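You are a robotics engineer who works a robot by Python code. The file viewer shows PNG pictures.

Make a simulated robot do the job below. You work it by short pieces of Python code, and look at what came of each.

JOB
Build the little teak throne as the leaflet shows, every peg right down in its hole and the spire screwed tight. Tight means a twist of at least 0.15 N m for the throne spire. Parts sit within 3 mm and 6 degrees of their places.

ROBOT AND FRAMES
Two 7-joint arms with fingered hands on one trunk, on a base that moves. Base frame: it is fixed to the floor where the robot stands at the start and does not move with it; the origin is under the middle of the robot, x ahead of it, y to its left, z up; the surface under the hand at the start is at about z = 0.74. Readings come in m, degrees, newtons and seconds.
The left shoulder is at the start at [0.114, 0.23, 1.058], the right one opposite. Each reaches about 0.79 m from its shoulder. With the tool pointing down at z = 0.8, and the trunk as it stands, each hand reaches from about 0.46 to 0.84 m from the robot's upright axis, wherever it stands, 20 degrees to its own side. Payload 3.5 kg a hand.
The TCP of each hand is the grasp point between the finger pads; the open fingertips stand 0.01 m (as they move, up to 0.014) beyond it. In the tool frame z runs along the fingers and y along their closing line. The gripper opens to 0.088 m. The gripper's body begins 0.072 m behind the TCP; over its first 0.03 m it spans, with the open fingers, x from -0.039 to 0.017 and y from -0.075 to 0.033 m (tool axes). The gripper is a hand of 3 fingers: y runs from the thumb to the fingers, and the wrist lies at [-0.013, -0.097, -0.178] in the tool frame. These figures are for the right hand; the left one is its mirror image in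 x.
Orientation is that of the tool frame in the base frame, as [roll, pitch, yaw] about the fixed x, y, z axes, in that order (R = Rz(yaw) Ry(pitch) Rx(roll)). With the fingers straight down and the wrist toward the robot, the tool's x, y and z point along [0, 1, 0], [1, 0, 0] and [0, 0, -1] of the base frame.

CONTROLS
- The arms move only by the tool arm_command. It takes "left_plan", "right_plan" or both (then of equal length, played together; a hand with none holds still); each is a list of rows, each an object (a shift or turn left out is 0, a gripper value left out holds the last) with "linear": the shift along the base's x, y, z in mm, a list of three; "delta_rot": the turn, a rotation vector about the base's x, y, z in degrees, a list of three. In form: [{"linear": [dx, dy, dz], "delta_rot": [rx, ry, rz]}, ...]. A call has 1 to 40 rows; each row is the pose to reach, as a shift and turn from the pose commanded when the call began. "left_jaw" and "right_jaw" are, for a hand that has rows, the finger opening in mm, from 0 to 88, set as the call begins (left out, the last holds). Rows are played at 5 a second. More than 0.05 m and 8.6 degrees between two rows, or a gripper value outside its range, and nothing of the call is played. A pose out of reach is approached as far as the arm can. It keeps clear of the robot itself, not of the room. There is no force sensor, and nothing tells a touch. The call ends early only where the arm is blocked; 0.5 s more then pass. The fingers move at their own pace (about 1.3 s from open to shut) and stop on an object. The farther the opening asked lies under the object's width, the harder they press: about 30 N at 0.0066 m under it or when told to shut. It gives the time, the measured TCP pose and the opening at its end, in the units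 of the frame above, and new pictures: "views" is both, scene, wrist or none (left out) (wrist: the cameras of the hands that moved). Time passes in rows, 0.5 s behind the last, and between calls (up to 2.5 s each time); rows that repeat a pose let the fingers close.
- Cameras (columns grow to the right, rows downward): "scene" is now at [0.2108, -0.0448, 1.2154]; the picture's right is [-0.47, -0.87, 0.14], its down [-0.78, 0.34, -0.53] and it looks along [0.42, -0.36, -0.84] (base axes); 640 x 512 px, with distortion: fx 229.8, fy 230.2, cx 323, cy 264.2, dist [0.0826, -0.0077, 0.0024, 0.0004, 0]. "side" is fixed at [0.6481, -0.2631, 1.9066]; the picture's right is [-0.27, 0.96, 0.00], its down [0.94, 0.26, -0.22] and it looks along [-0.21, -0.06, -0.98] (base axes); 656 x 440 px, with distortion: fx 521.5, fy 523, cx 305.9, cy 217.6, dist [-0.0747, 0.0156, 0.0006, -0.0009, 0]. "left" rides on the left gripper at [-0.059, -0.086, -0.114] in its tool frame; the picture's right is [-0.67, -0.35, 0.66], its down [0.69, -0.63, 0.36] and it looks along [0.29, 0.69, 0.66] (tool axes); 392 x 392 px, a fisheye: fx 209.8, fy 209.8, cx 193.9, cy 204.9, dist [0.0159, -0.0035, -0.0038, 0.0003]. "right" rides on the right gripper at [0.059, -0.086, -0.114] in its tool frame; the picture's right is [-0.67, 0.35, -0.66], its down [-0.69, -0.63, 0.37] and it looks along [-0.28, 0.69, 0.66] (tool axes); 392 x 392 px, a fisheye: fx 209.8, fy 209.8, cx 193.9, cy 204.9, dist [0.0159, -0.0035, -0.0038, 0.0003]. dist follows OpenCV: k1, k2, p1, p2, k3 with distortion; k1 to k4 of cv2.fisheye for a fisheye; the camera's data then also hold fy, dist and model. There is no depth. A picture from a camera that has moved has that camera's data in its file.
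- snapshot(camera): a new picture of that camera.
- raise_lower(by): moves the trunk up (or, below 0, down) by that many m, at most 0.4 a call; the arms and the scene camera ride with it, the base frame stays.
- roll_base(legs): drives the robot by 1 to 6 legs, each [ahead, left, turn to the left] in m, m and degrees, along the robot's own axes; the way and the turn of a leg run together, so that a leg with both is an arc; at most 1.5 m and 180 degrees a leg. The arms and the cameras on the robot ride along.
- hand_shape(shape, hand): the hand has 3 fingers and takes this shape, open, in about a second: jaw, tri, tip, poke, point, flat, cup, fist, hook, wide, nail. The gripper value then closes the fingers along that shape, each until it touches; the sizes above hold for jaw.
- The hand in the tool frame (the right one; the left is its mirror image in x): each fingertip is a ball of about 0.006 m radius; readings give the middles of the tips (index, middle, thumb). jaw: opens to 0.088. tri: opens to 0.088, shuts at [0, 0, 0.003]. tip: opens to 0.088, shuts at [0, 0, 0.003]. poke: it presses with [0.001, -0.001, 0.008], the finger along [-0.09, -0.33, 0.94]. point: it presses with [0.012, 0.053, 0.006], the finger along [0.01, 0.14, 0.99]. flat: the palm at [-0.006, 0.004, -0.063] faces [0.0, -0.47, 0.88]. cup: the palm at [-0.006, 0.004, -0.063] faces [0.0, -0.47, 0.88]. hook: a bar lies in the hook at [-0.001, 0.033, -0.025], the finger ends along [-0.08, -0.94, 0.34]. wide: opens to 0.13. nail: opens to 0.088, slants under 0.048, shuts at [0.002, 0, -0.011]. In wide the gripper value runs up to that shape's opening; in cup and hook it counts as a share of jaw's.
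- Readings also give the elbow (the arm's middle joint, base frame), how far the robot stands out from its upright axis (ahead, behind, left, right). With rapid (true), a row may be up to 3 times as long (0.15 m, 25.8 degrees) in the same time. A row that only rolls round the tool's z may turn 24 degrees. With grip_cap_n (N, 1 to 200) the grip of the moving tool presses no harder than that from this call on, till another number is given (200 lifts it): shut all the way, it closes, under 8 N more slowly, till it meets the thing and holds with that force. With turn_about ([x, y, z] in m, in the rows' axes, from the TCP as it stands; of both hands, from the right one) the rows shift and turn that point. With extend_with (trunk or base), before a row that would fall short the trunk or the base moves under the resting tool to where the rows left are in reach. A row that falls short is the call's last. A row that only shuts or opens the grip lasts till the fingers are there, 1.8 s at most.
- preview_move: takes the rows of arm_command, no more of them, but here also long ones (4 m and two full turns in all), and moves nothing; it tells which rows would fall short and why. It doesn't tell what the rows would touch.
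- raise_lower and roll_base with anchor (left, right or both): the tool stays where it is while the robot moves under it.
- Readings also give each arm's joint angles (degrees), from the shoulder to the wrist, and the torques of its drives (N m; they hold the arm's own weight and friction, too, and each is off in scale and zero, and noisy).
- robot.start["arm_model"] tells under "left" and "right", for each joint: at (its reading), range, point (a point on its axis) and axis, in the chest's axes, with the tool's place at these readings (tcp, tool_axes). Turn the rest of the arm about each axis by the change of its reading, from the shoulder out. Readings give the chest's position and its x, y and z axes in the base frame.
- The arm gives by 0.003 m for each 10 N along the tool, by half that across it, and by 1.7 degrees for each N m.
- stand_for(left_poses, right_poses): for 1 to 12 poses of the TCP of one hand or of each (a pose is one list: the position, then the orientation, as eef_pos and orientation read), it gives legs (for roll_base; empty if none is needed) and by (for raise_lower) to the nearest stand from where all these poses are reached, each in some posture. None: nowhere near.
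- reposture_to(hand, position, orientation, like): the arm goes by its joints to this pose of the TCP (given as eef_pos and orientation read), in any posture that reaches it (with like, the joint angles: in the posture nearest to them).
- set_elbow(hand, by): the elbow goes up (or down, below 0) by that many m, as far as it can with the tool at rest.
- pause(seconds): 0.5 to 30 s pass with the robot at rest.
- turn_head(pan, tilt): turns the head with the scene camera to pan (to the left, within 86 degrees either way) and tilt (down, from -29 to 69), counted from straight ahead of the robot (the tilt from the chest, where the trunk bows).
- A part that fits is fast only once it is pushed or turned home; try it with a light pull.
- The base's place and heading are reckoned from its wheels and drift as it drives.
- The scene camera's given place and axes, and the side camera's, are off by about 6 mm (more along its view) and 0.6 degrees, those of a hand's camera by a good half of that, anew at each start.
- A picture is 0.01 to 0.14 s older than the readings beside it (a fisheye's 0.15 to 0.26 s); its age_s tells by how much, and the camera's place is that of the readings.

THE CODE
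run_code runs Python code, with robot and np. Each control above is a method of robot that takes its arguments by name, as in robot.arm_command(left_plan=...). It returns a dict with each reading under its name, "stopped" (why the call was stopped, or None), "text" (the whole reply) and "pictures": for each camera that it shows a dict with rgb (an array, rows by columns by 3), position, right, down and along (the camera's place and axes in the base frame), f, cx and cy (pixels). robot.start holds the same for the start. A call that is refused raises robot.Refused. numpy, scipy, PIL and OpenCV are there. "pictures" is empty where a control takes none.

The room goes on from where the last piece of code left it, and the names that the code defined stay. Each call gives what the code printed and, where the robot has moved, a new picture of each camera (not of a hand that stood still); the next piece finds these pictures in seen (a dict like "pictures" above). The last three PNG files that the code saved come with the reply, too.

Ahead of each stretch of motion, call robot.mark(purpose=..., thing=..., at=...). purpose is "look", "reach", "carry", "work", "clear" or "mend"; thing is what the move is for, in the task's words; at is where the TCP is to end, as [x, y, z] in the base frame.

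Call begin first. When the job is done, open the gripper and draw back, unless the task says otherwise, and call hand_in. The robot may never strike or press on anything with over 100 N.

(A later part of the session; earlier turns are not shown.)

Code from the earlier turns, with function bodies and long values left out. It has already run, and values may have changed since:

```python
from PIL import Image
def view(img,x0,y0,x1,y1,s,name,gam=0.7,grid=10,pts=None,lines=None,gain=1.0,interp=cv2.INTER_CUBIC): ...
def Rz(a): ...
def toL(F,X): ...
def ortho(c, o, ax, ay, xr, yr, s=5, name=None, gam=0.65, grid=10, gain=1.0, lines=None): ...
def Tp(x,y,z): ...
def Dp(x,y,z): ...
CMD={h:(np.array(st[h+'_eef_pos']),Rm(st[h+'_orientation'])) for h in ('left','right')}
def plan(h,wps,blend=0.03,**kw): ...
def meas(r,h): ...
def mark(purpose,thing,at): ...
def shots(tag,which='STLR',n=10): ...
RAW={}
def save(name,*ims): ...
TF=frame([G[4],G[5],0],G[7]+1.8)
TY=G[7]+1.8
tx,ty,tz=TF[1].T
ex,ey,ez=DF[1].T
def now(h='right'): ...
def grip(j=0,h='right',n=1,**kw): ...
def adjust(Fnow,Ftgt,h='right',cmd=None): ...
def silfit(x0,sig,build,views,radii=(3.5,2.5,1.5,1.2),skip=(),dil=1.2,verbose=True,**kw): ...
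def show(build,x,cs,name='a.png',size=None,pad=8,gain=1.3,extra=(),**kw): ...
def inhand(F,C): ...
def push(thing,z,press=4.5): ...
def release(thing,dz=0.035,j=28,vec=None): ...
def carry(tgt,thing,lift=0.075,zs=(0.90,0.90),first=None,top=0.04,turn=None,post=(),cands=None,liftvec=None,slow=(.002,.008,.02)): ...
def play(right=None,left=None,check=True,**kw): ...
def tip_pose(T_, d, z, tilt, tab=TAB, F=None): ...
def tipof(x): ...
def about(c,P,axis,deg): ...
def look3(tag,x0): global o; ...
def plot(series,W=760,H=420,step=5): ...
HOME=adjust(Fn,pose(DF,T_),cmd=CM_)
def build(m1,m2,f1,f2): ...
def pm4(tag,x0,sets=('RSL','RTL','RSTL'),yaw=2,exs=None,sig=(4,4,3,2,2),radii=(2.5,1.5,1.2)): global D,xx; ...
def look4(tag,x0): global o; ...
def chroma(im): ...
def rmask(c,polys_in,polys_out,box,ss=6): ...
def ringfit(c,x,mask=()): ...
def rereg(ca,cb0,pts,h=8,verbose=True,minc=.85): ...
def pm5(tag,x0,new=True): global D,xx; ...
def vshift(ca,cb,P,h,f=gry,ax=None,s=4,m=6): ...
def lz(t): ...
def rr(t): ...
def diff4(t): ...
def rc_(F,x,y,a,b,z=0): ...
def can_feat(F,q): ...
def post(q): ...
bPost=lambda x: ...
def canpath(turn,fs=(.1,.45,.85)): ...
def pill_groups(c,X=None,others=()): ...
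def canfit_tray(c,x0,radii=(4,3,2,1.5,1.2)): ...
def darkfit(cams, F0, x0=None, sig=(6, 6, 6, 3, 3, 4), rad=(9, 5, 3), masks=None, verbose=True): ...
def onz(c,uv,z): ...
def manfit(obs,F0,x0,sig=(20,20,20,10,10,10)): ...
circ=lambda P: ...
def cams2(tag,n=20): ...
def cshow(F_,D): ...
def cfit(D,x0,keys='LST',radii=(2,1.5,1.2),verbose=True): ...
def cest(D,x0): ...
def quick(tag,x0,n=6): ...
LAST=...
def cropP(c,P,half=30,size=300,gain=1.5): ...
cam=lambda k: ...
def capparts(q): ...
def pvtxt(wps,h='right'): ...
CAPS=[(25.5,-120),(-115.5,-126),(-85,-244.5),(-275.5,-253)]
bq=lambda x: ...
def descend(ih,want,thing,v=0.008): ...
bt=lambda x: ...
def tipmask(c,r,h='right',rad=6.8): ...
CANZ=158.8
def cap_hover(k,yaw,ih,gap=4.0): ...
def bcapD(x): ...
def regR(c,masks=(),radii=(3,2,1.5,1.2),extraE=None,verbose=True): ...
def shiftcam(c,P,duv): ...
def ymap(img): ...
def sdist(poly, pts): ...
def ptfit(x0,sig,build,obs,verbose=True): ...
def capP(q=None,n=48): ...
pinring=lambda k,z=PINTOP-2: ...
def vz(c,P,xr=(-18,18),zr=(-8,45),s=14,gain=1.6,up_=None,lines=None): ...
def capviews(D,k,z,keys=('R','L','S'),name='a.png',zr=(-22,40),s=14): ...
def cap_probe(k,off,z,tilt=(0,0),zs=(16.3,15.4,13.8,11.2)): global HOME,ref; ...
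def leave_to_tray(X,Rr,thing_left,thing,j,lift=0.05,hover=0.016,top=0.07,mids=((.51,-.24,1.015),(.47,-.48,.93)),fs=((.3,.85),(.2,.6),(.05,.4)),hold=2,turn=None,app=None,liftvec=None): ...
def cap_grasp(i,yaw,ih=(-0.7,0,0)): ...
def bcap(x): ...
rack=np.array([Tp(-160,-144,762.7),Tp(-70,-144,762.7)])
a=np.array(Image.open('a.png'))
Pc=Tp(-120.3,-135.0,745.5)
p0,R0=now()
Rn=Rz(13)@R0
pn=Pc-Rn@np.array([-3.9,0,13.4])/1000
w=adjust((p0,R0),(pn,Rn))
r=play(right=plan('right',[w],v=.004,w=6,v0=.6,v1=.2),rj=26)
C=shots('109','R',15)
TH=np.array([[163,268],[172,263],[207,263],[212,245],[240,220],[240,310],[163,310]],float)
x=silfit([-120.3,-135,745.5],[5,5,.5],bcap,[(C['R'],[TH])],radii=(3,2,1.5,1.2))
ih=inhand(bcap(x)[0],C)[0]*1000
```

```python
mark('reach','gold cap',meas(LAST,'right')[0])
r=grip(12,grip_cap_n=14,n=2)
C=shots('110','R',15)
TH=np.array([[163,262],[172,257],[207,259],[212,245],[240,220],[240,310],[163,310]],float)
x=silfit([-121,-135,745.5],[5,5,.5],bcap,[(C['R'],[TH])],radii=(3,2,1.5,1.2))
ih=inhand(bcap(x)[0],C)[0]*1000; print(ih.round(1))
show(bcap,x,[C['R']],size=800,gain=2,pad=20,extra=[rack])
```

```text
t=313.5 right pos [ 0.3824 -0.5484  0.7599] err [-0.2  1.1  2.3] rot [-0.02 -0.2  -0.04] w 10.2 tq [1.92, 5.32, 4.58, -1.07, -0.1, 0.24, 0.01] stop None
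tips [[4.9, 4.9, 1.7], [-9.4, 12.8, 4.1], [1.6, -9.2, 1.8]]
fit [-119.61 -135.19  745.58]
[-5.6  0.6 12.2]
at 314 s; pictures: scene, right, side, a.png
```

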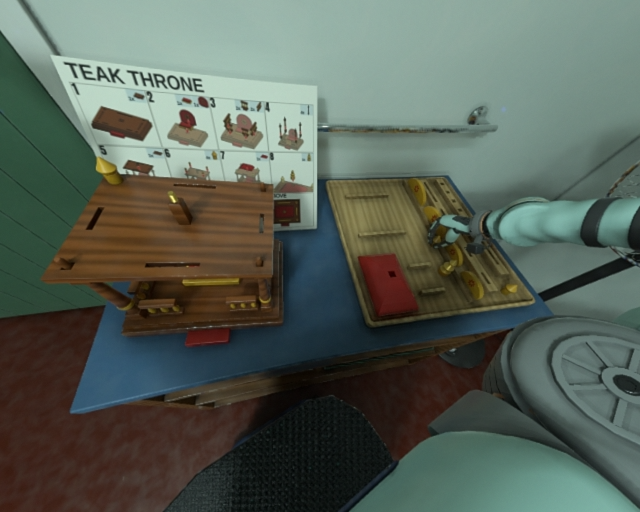

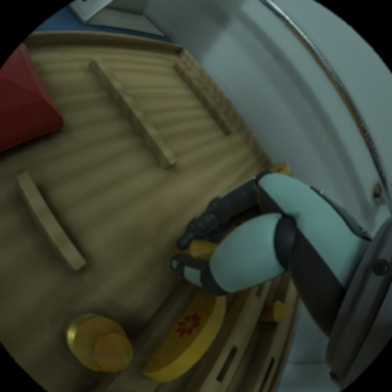

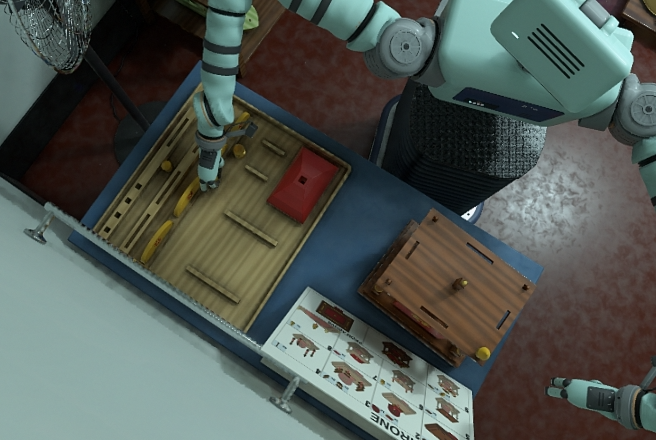

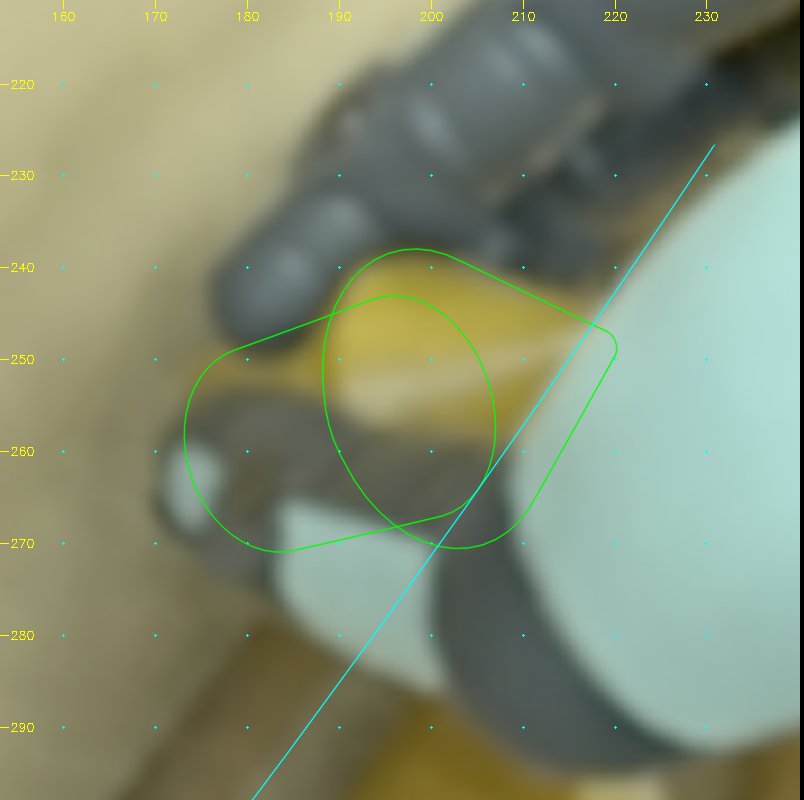

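```python
def circ(r):
    T_=np.array(r['right_fingertips'])[:,:2]*1000; A=2*(T_[1:]-T_[0]); b=(T_[1:]**2).sum(1)-(T_[0]**2).sum(); c=np.linalg.solve(A,b); d=T_-c
    print('tips',(np.array(r['right_fingertips'])*1000).round(1).tolist(),'centre',c.round(1),'r',np.linalg.norm(d[0]).round(1),'dirs',np.degrees(np.arctan2(d[:,1],d[:,0])).round(0)); return c
c0=CMD['right']; mark('carry','gold cap',c0[0]+ty*.007+[0,0,.005])
r=play(right=[(c0[0]+ty*a/1000+[0,0,z/1000],c0[1]) for a,z in ((1,2.5),(4,4),(7,4.5))]); circ(r)
C=shots('111','RS',15)
x=silfit([-120.6,-128.2,747.5],[3,3,1.5],bcap,[(C['R'],[TH])],radii=(3,2,1.5,1.2))
ih=inhand(bcap(x)[0],C)[0]*1000; print(ih.round(1))
show(bcap,x,[C['R']],size=800,gain=2,pad=20,extra=[rack])
```

```text
t=314.6 right pos [ 0.3846 -0.5407  0.7642] err [-0.1  2.2  2.1] rot [-0.02 -0.2  -0.04] w 10.6 tq [2.24, 4.21, 4.72, -1.02, -0.06, 0.39, 0.0] stop None
tips [[4.2, 8.0, 3.2], [-10.0, 11.9, 4.3], [-0.4, -12.5, 2.3]] centre [-5.8 -0.5] r 13.1 dirs [ 41. 109. -66.]
fit [-119.02 -129.23  747.68]
[-6.6  0.2 15.3]
at 315 s; pictures: scene, right, side, a.png
```

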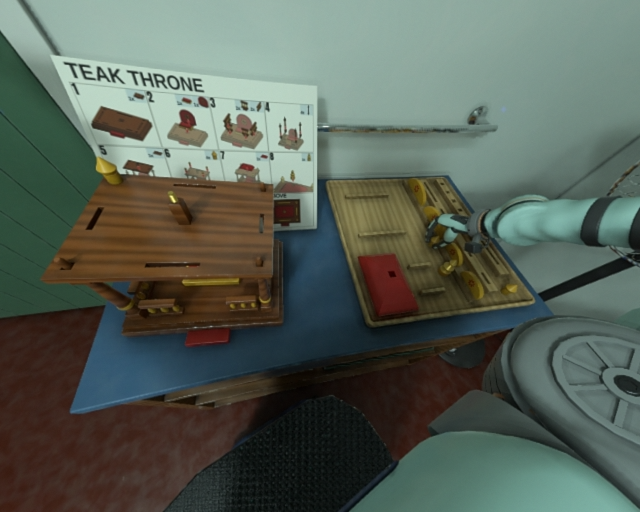

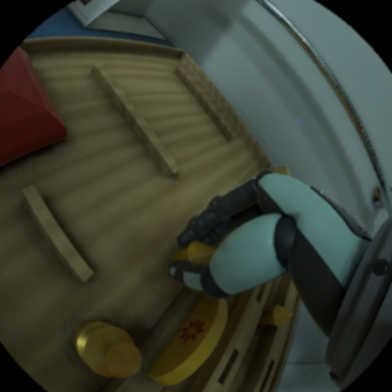

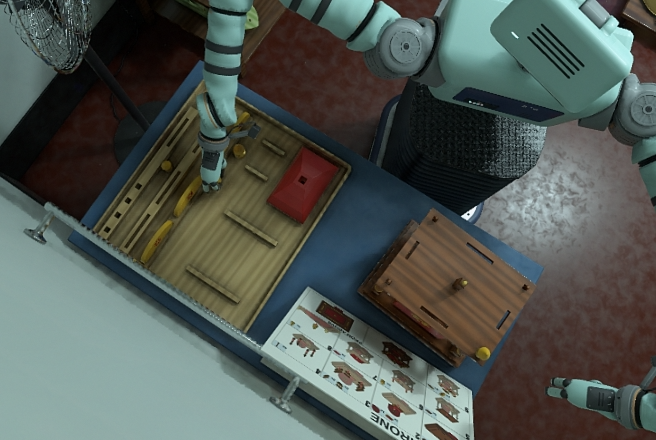

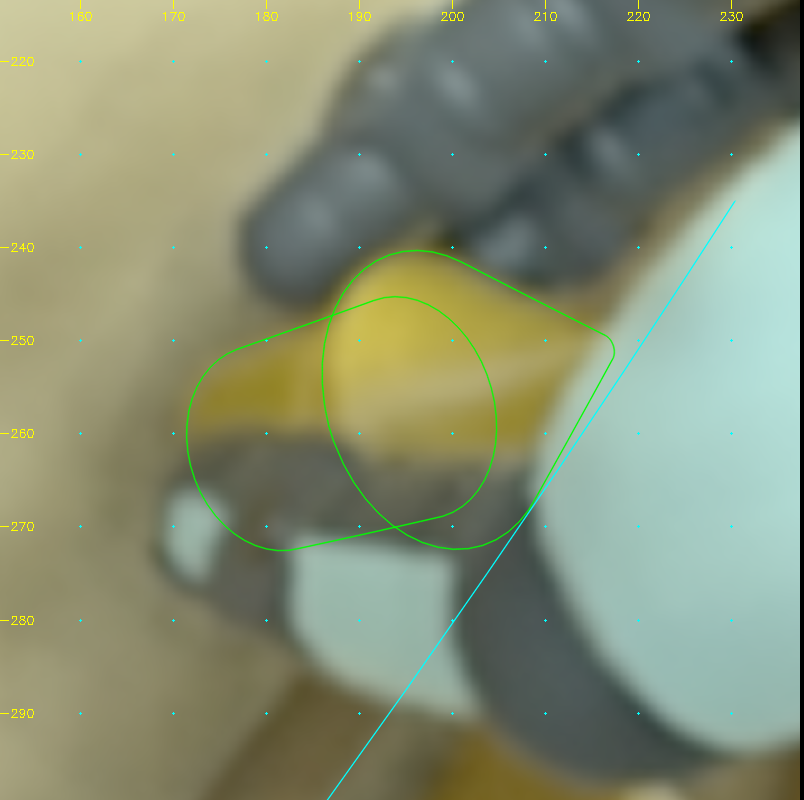

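```python
c0=CMD['right']; mark('carry','gold cap',c0[0]+[0,0,.014])
r=play(right=[(c0[0]+ty*a/1000+[0,0,z/1000],c0[1]) for a,z in ((.5,3),(1,9),(1.5,13))]); circ(r)
C=shots('112','RS',15)
save('a.png',view(RAW['R111'].img,160,220,230,290,11,None,gam=.6,gain=2,grid=10),view(C['R'].img,160,220,230,290,11,None,gam=.6,gain=2,grid=10))
```

```text
t=315.7 right pos [ 0.3823 -0.5393  0.7762] err [-2.9  2.1  1.1] rot [-0.02 -0.2  -0.04] w 10.0 tq [1.79, 4.23, 4.57, -1.25, -0.08, 0.44, 0.0] stop None
tips [[5.2, 8.8, 3.0], [-9.2, 12.2, 3.1], [-0.5, -13.7, 2.3]] centre [-4.6 -0.7] r 13.7 dirs [ 44. 109. -72.]
at 316 s; pictures: scene, right, side, a.png
```

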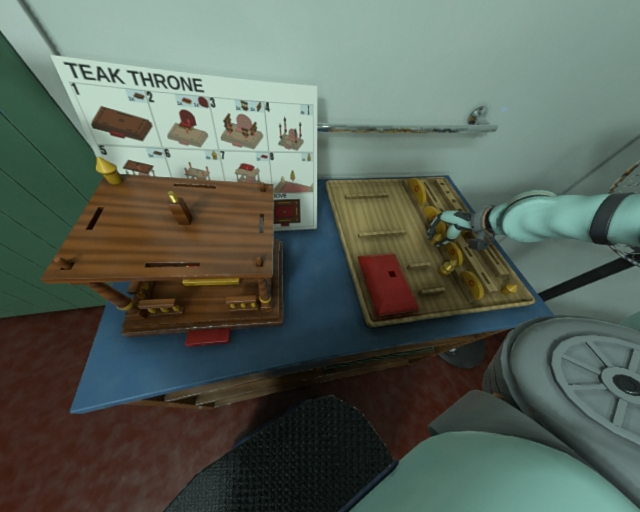

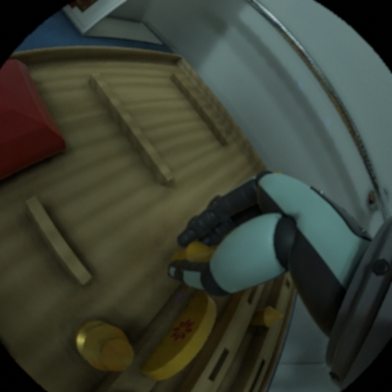

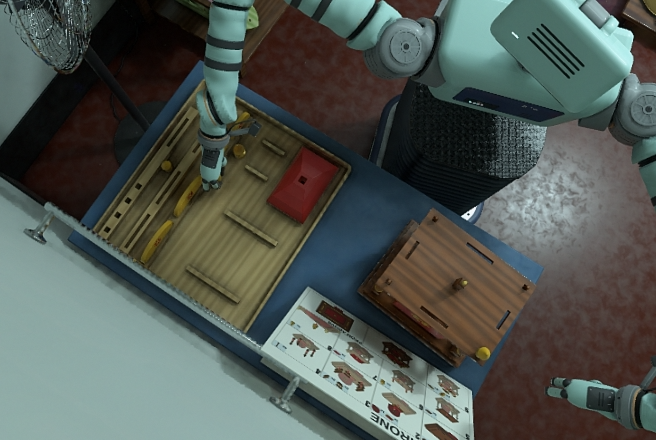

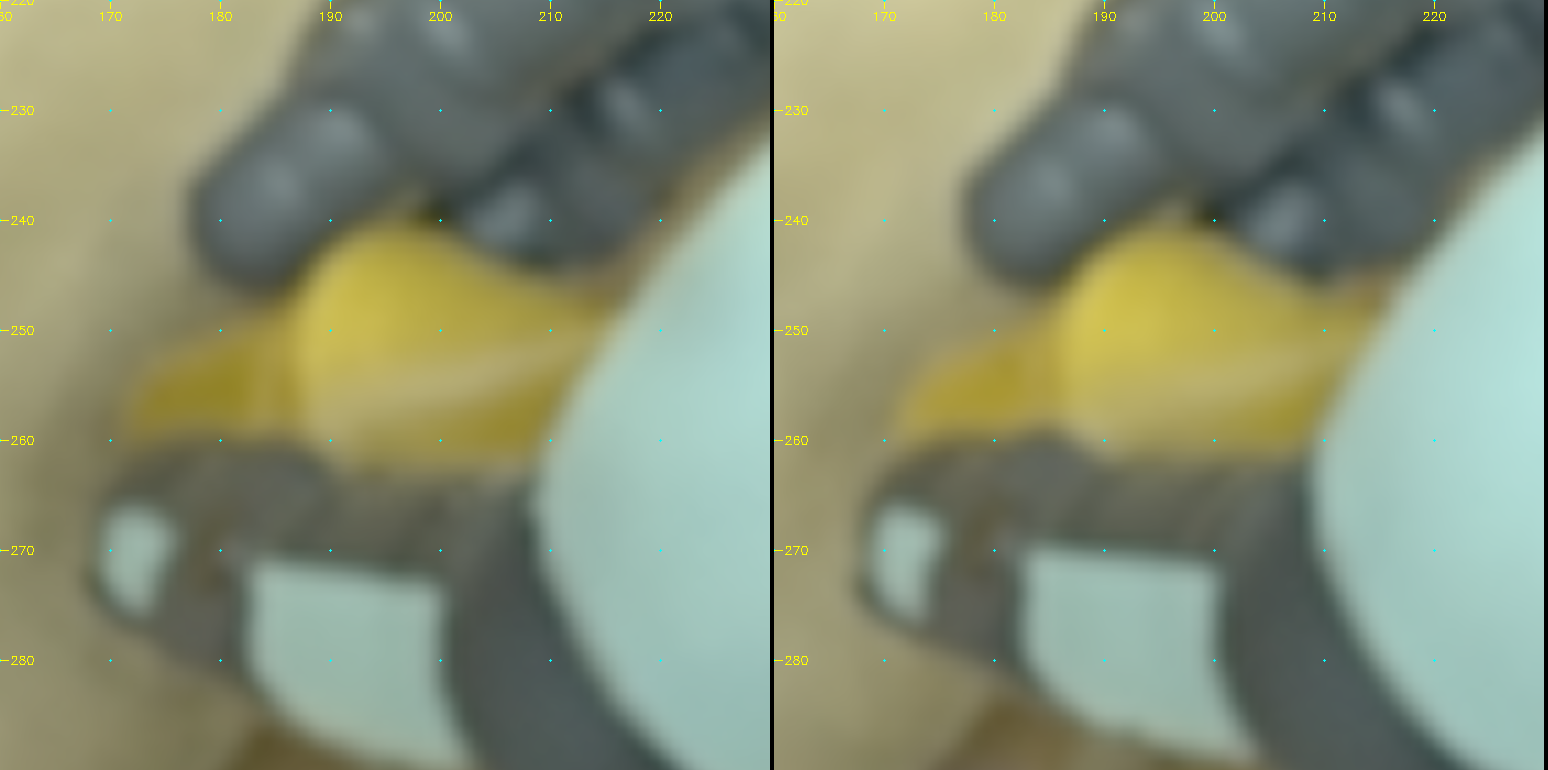

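```python
tgt=cap_hover(1,-3,(-5.3,-1.0,13.8),gap=4.5)
r=carry(tgt,'gold cap',lift=0.07,zs=(0.94,1.025),top=0.05,cands=[((.41,-.44),(.44,-.22),.3,.75)],slow=(.012,))
circ(r)
D=cams2('113',10); capviews(D,1,177)
```

```text
t=320.9 right pos [0.4715 0.1223 0.9723] err [-0.5  3.   2.6] rot [-0.21 -0.19 -0.3 ] w 9.6 tq [12.15, 5.65, 6.02, -1.73, -0.49, -0.15, -0.03] stop None
23 [124.4, 21.1, -71.7, 95.3, 114.2, -123.9, 145.0] [[5.2, 8.8, 3.0], [-10.1, 12.3, 4.0], [0.5, -12.9, 2.9]]
tips [[5.2, 8.8, 3.0], [-10.1, 12.3, 4.0], [0.5, -12.9, 2.9]] centre [-4.9 -0.4] r 13.7 dirs [ 42. 112. -67.]
L 15 [ 0.03  0.42 -0.37 -0.19 -0.19 -0.1 ] 0.07
S 11 [-0.42  0.52 -0.06 -0.   -0.03  0.03] 0.08
elev 50.4 dist 0.16 right(dais) [-0.38 -0.92  0.  ]
elev 33.9 dist 0.222 right(dais) [-1.    0.09  0.  ]
elev 41.0 dist 0.394 right(dais) [ 0.81 -0.59  0.  ]
at 321 s; pictures: scene, right, side, a.png
```

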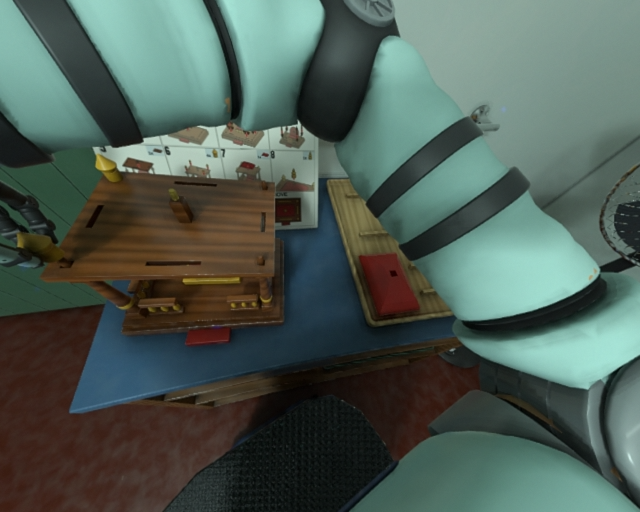

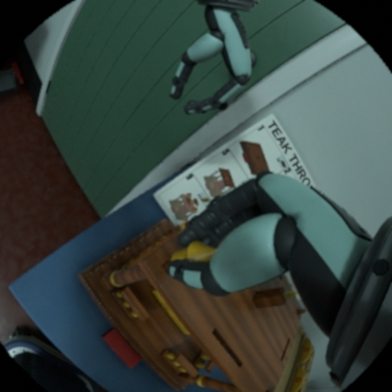

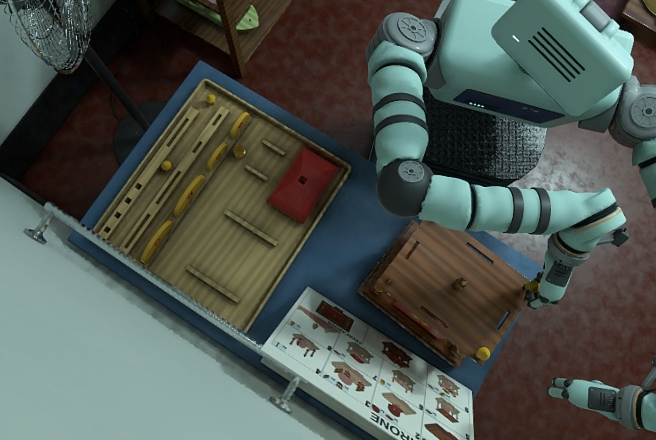

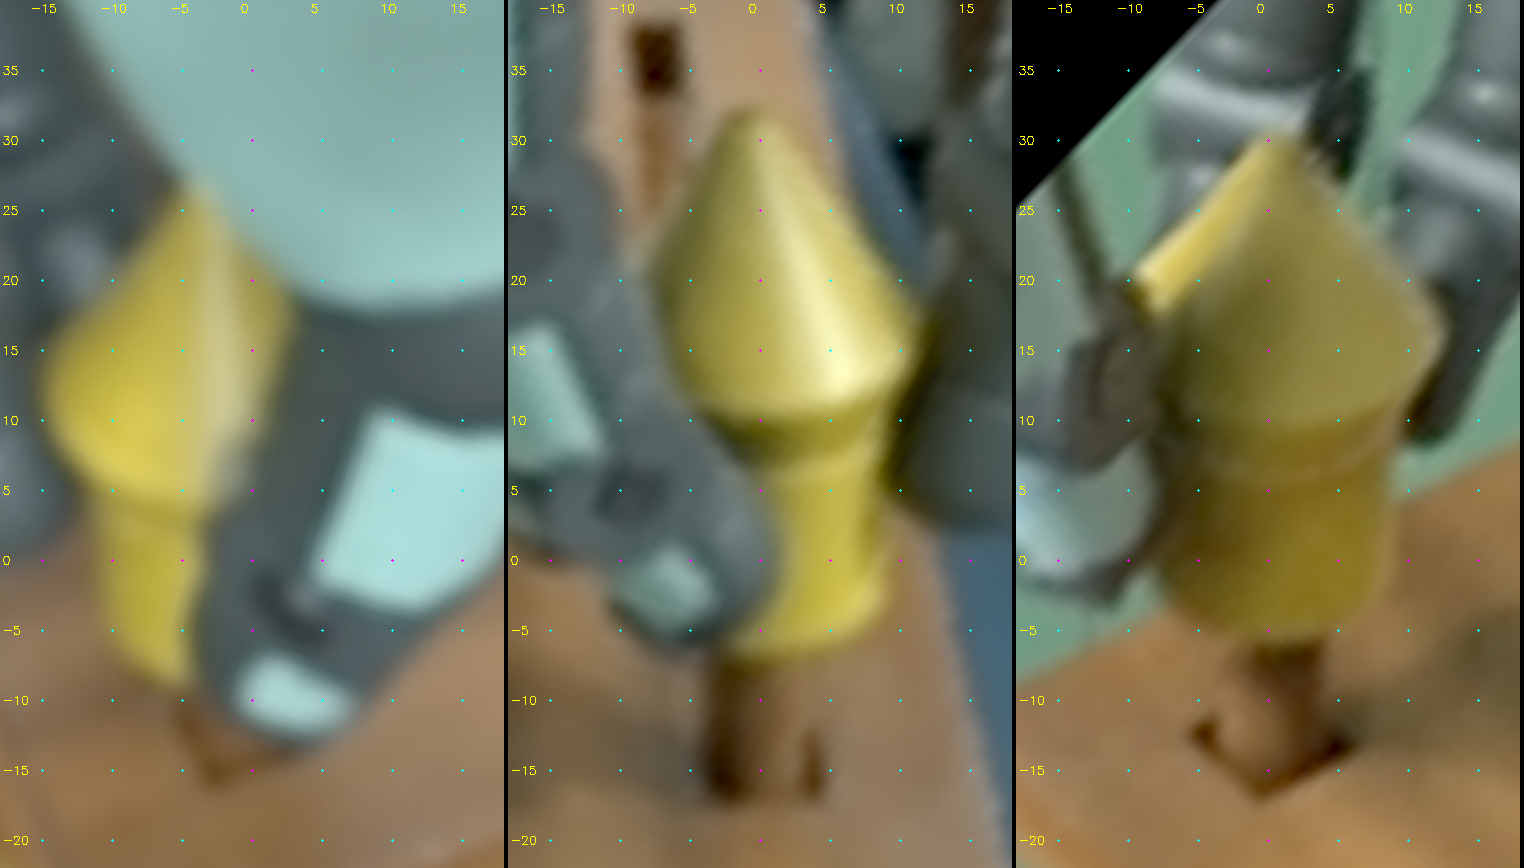

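```python
r=cap_probe(1,(0.4,1.3),175.5,zs=(16.0,15.2,13.6,11.0))
D=cams2('114',8); capviews(D,1,170)
```

```text
t=322.9 right pos [0.472  0.121  0.9666] err [0.9 2.7 2.6] rot [-0.21 -0.19 -0.3 ] w 9.6 tq [12.86, 5.69, 5.48, -1.26, -0.4, -0.22, 0.04] stop None
F [-1.92 -1.35 -0.46 -0.   -0.34 -0.16] [[5.2, 8.8, 3.0], [-10.1, 12.3, 4.0], [0.5, -12.9, 2.9]]
L 15 [-0.1   0.33 -0.93 -0.17 -0.21 -0.06] 0.06
S 10 [-0.34  0.61 -0.01 -0.02 -0.01  0.03] 0.12
elev 51.7 dist 0.161 right(dais) [-0.37 -0.93  0.  ]
elev 35.3 dist 0.226 right(dais) [-1.    0.09  0.  ]
elev 41.8 dist 0.398 right(dais) [ 0.81 -0.59  0.  ]
at 323 s; pictures: scene, right, side, a.png
```

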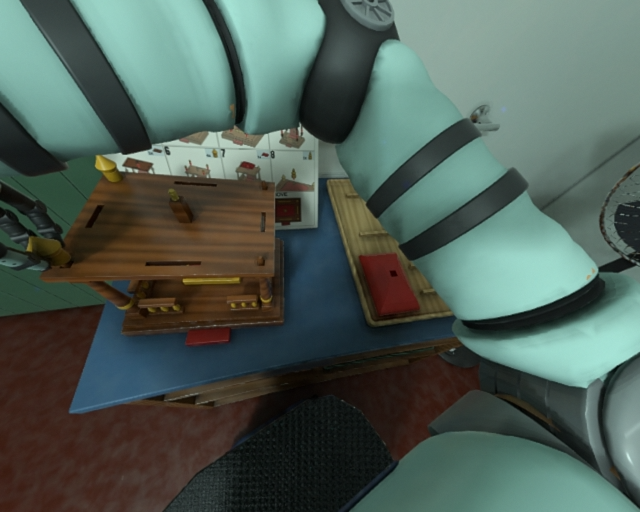

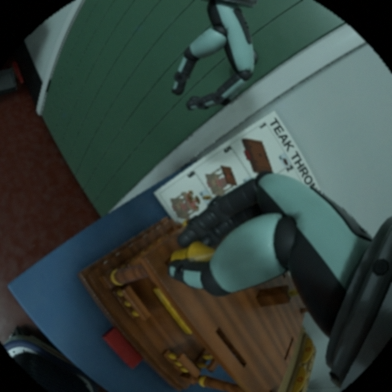

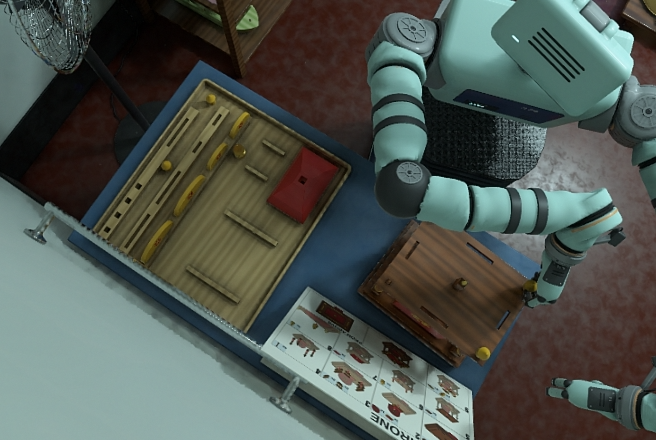

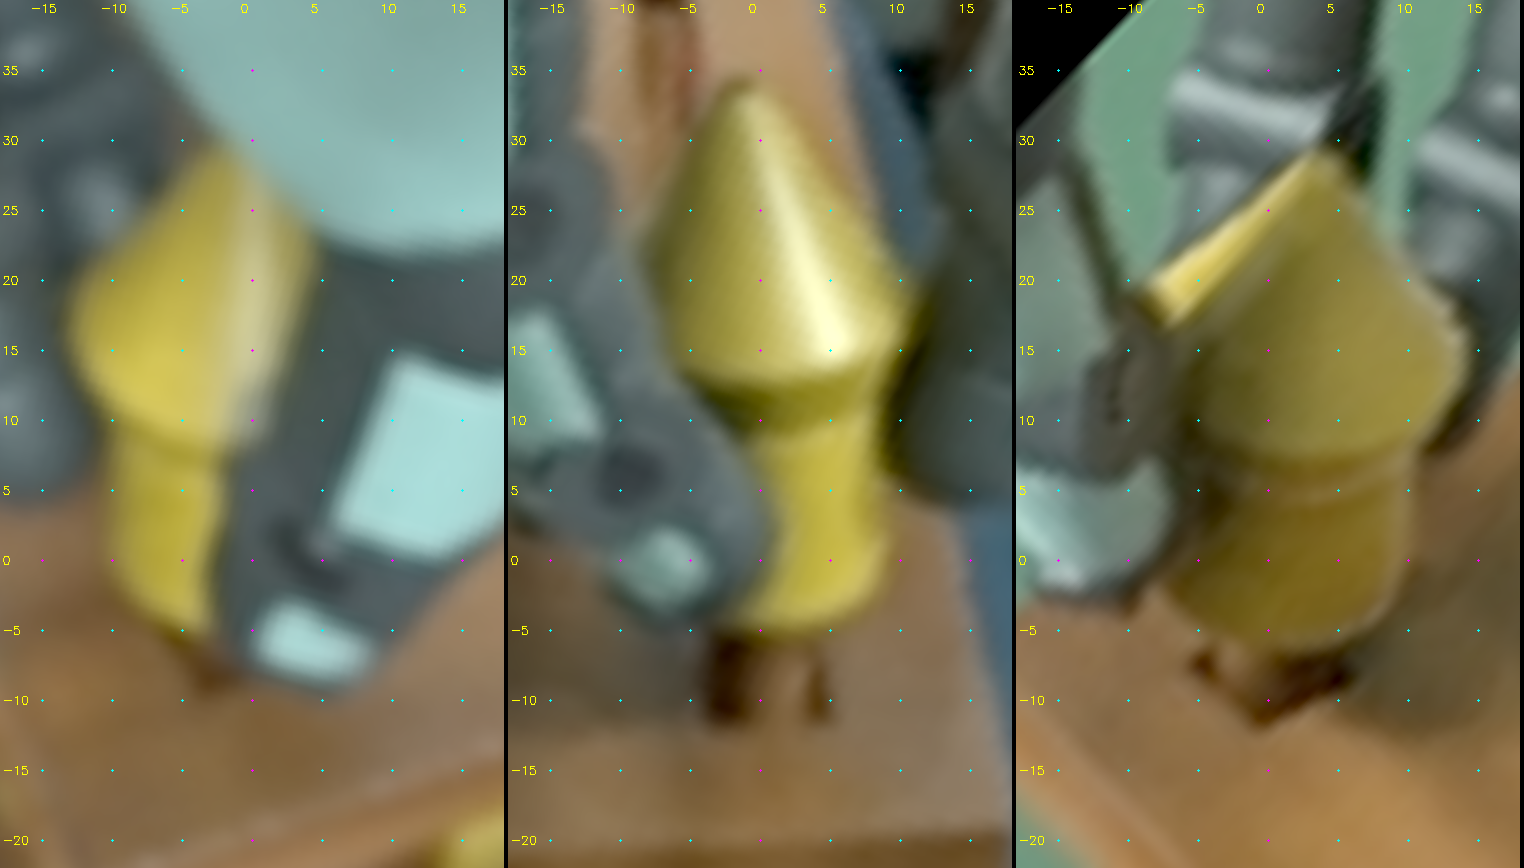

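```python
HOME=(HOME[0]+(-0.7*ex+0.6*ey)/1000,HOME[1])
push('gold cap',11.0,3.2); circ(LAST)
D=cams2('115',8); capviews(D,1,CANZ,zr=(-15,40))
```

```text
t=324.4 right pos [0.4708 0.12   0.9524] err [0.1 0.9 2.6] rot [-0.21 -0.19 -0.3 ] w 9.6 tq [12.42, 5.33, 5.56, -1.14, -0.28, -0.07, 0.01] stop None
press F [-2.01 -0.95 -0.94  0.03 -0.26 -0.08]
tips [[5.2, 8.8, 3.0], [-10.1, 12.3, 4.0], [0.5, -12.9, 2.9]] centre [-4.9 -0.4] r 13.7 dirs [ 42. 112. -67.]
L 15 [ 0.03  0.24 -0.82 -0.17 -0.19 -0.07] 0.06
S 11 [-0.11  0.93  0.18 -0.04  0.02 -0.01] 0.07
elev 50.0 dist 0.159 right(dais) [-0.36 -0.93  0.  ]
elev 37.6 dist 0.233 right(dais) [-1.    0.09  0.  ]
elev 43.0 dist 0.406 right(dais) [ 0.81 -0.59  0.  ]
at 324 s; pictures: scene, right, side, a.png
```

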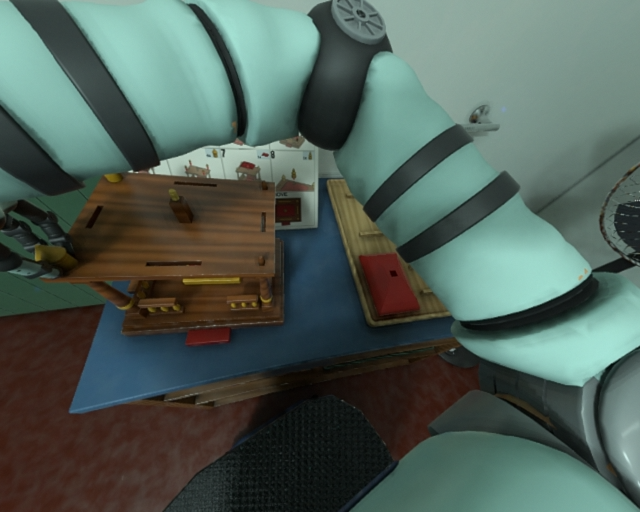

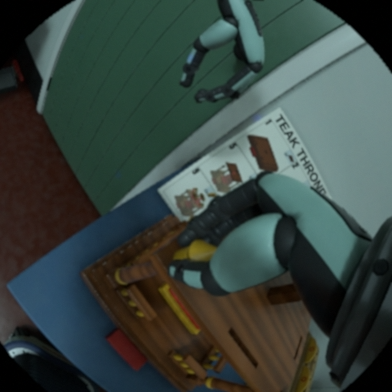

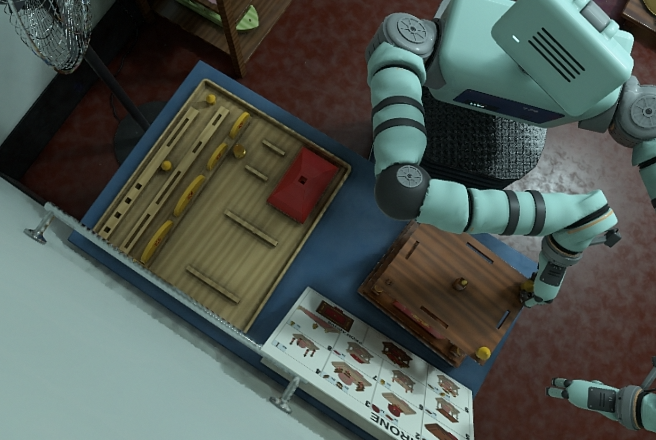

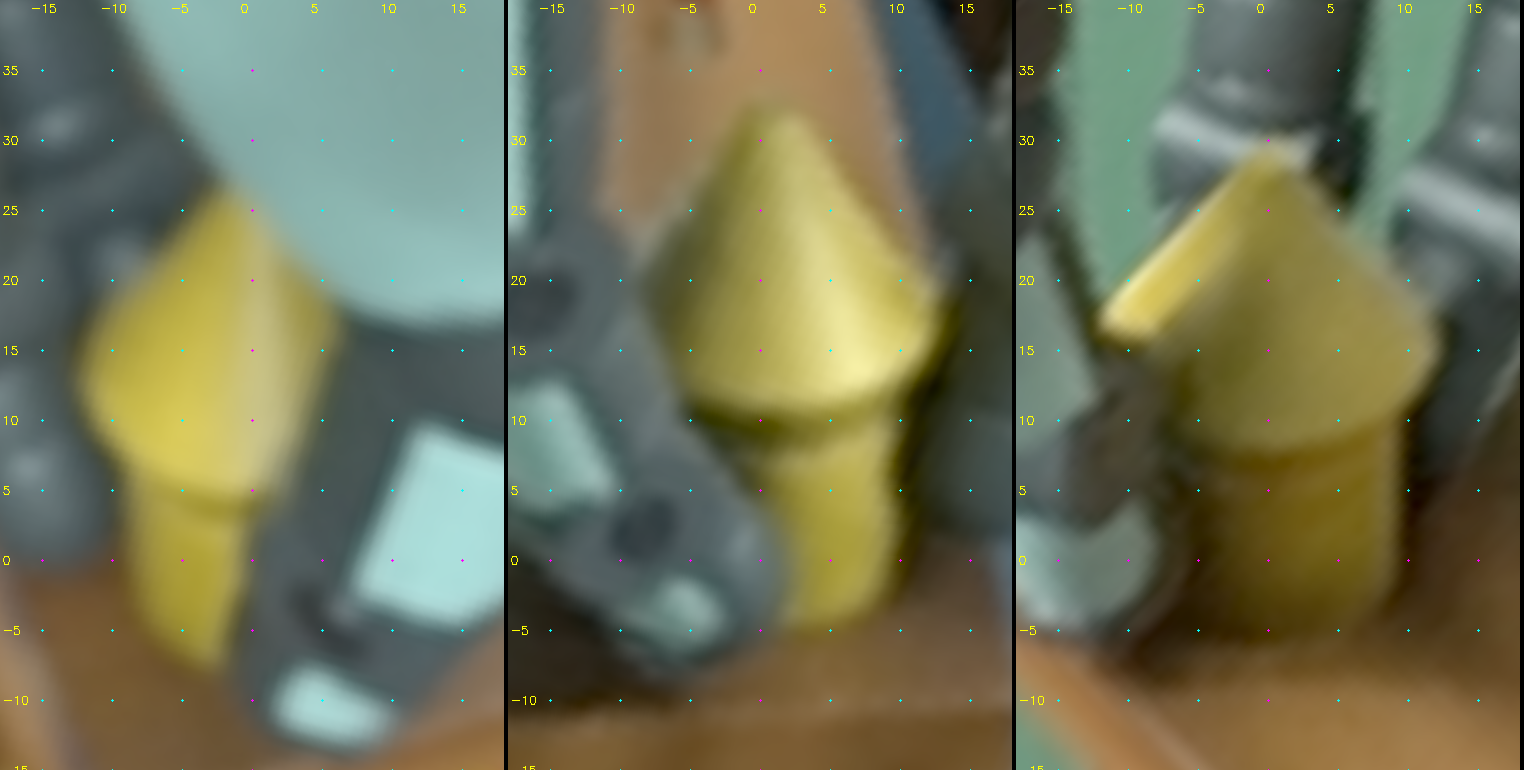

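```python
r=release('gold cap',0.047,j=34)
X,Rr=cap_grasp(2,TY+3,(-4.3,0,0))
r=leave_to_tray(X,Rr,'gold cap','gold cap',34,lift=0.018,hold=0,mids=((.44,-.22,1.02),(.39,-.54,.93)),top=.08)
C=cams2('116',10)
TH0=np.array([[163,276],[172,271],[207,272],[212,245],[240,220],[240,310],[163,310]],float)
x=silfit([*CAPS[2],745.5],[4,4,.8],bcap,[(C['R'],[TH0])],radii=(3,2,1.5,1.2))
ih=inhand(bcap(x)[0],C)[0]*1000; print(ih.round(1),(toL(TF,now()[0])*1000).round(1))
save('b.png',vz(C['R'],Tp(*x),xr=(-30,30),zr=(-15,40),s=12),vz(C['L'],Dp(-75,105,CANZ),zr=(-15,40),s=12),vz(C['S'],Dp(-75,105,CANZ),zr=(-15,40),s=12))
save('a.png',ortho(C['R'],Tp(0,0,762.7),tx,ty,(-150,-30),(-290,-195),s=7,gain=2))
```

```text
t=327.1 right pos [0.4714 0.1225 0.9975] err [0.7 3.4 0.7] rot [-0.21 -0.19 -0.3 ] w 31.0 tq [13.01, 5.68, 5.6, -1.52, -0.46, -0.2, 0.01] stop None
t=333.1 right pos [ 0.3853 -0.6632  0.7766] err [1.7 0.6 3.7] rot [-0.05  0.22 -0.04] w 31.1 tq [1.85, 1.31, 5.01, -1.76, -0.05, 0.29, 0.03] stop None
25 [105.8, 124.0, -130.5, 89.7, 134.3, -22.3, -20.3]
L 14 [-0.4   0.5  -0.86 -0.14 -0.02 -0.06] 0.05
S 11 [-0.74  0.07  0.17  0.02 -0.06  0.02] 0.08
fit [ -84.03 -243.39  745.99]
[-3.8  0.6 28.8] [ -84.8 -239.5  774.8]
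elev 54.3 dist 0.172 right(dais) [-0.52 -0.85  0.  ]
elev 38.0 dist 0.232 right(dais) [-1.    0.09  0.  ]
elev 42.8 dist 0.411 right(dais) [ 0.81 -0.59  0.  ]
at 333 s; pictures: scene, right, side, b.png, a.png
```

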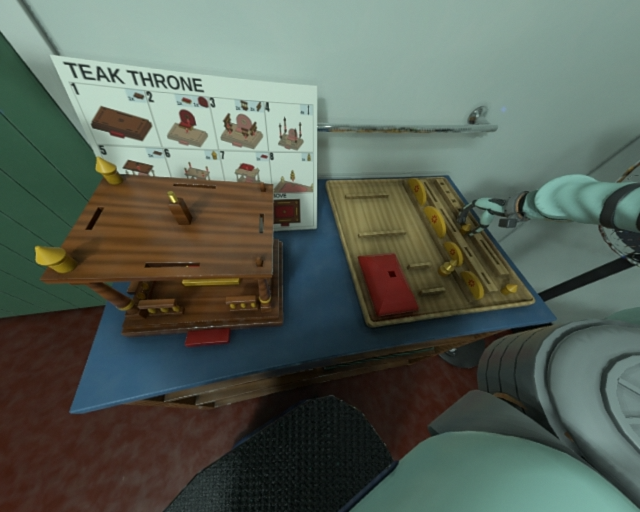

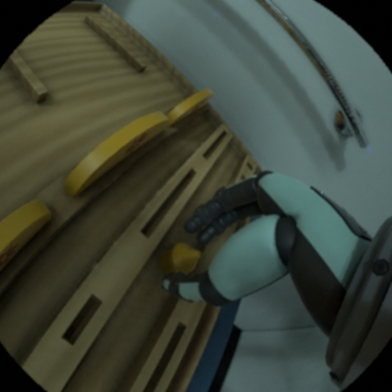

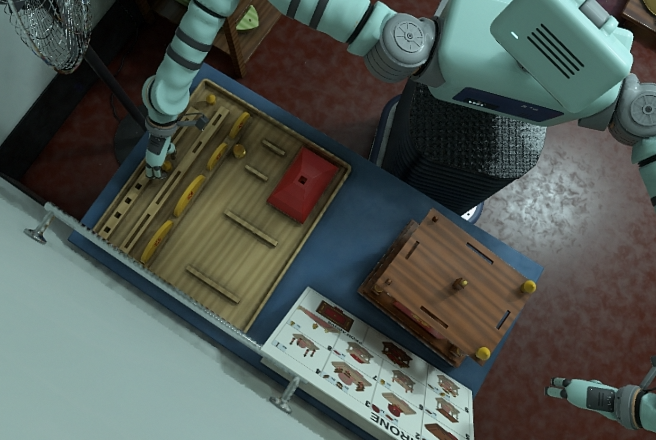

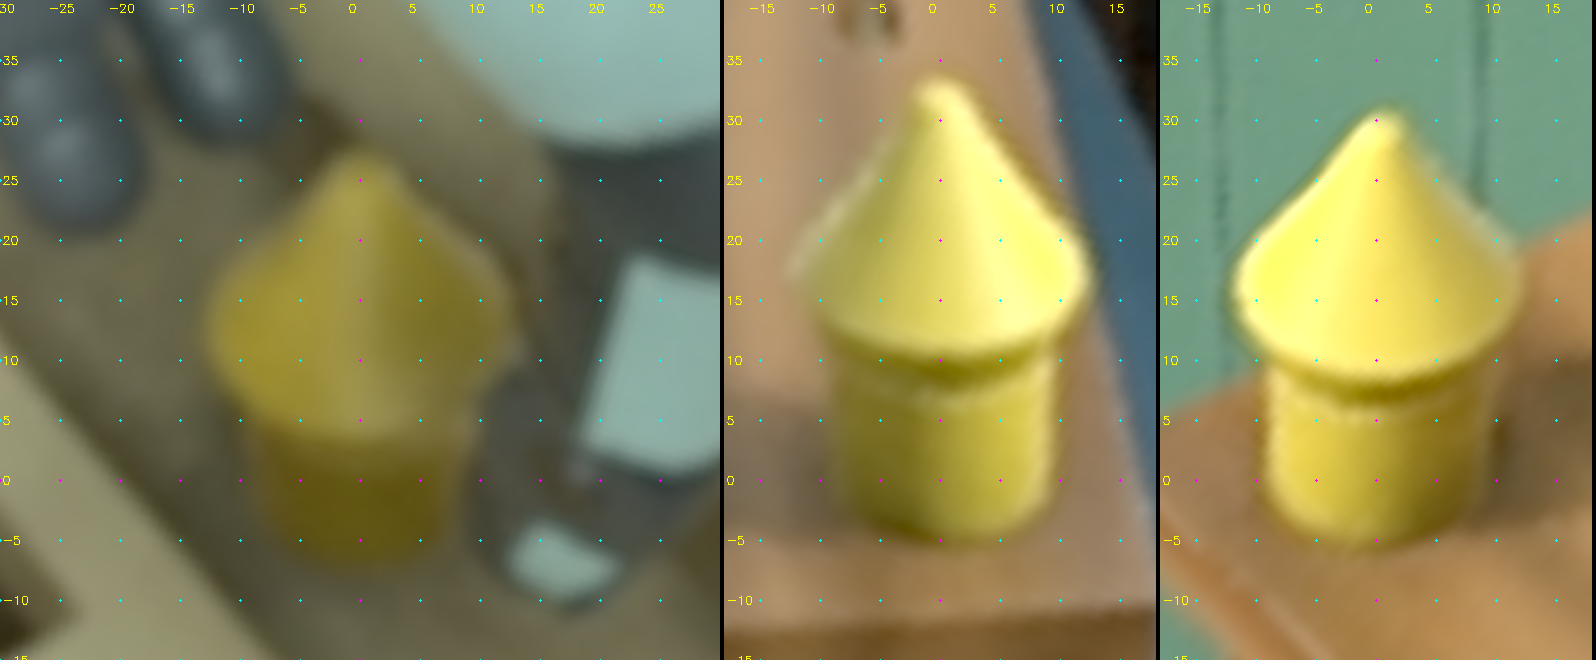

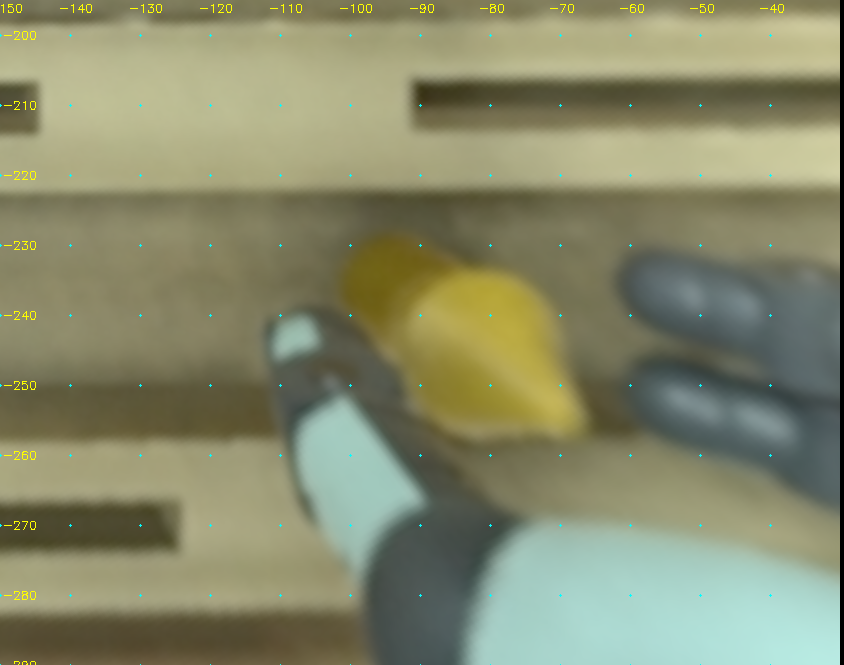

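```python
descend((-4.0,0.8,29.2),(-4.2,0.0,13.6),'gold cap')
r=grip(12,grip_cap_n=14,n=2); circ(r)
C=shots('117','R',15)
x=silfit([-84,-243.5,745.5],[4,4,.5],bcap,[(C['R'],[TH])],radii=(3,2,1.5,1.2))
ih=inhand(bcap(x)[0],C)[0]*1000; print(ih.round(1))
show(bcap,x,[C['R']],size=800,gain=2,pad=20)
```

```text
t=334.4 right pos [ 0.385 -0.662  0.76 ] err [0.6 1.8 2.7] rot [-0.05  0.22 -0.04] w 31.1 tq [2.07, 0.52, 4.97, -1.85, -0.09, 0.32, 0.01] stop None
t=335.7 right pos [ 0.3851 -0.6618  0.7602] err [0.7 2.  2.9] rot [-0.05  0.22 -0.04] w 12.6 tq [1.92, 0.12, 4.76, -2.04, -0.1, 0.43, 0.01] stop None
tips [[4.3, 3.9, 0.5], [-9.9, 10.5, 3.2], [0.4, -3.1, -1.3]]
tips [[4.3, 3.9, 0.5], [-9.9, 10.5, 3.2], [0.4, -3.1, -1.3]] centre [-4.3  4.1] r 8.6 dirs [ -1. 131. -57.]
fit [ -81.3  -245.47  745.52]
[-7.   3.  13.7]
at 336 s; pictures: scene, right, side, a.png
```

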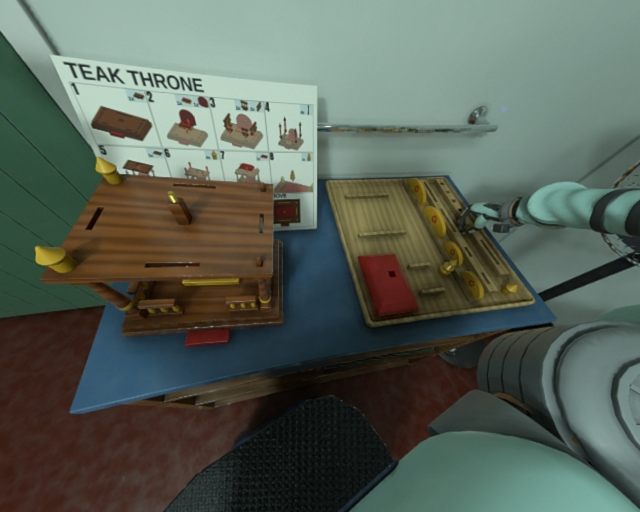

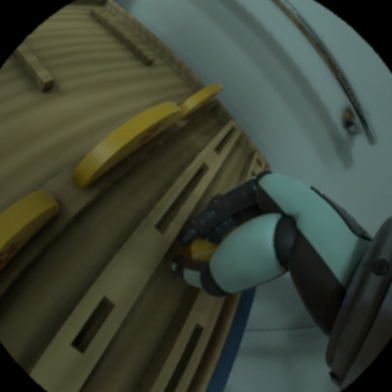

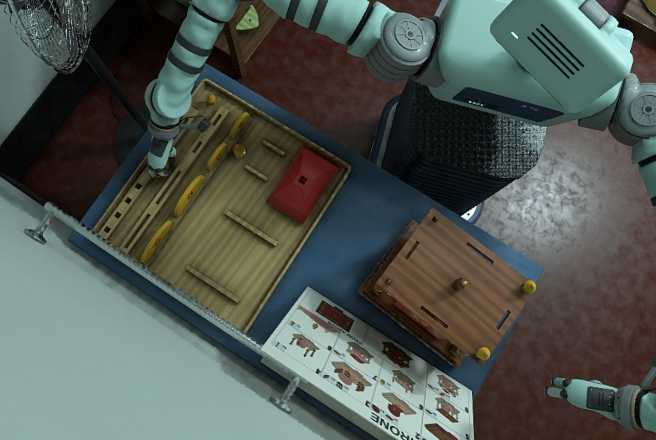

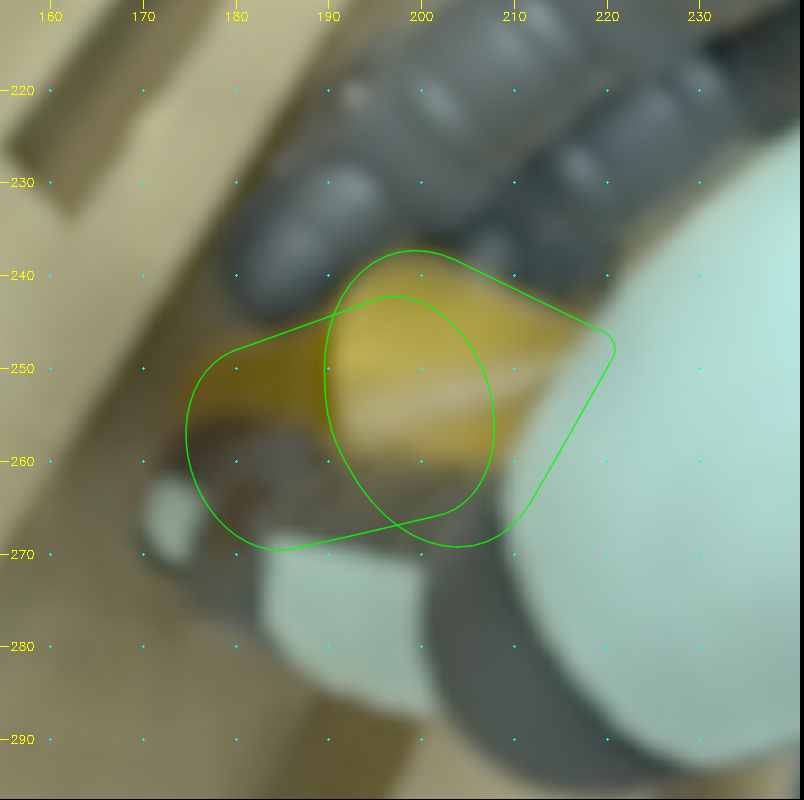

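```python
s_=robot.snapshot(camera='right'); print(s_['text'][:900]); print(list(s_.keys()))
```

```text
taken
['stopped', 'text', 'taken', 'pictures']
at 336 s; pictures: none, as the robot has not moved
```

```python
c0=CMD['right']; mark('carry','gold cap',c0[0]+[0,0,.006])
r=play(right=[(c0[0]+ty*a/1000+[0,0,z/1000],c0[1]) for a,z in ((0,1),(0,3),(0,5.5))]); circ(r)
C=shots('118','R',15)
save('a.png',view(RAW['R117'].img,160,220,230,290,11,None,gam=.6,gain=2,grid=10),view(C['R'].img,160,220,230,290,11,None,gam=.6,gain=2,grid=10))
```

```text
t=336.8 right pos [ 0.3824 -0.6629  0.7655] err [-2.   0.9  2.7] rot [-0.05  0.22 -0.04] w 11.9 tq [2.52, 0.32, 4.82, -2.28, 0.05, 0.33, -0.05] stop None
tips [[4.4, 12.2, 3.3], [-9.2, 11.7, 2.8], [-1.0, -15.9, 3.0]] centre [-1.9 -1.2] r 14.8 dirs [ 65. 120. -86.]
at 337 s; pictures: scene, right, side, a.png
```

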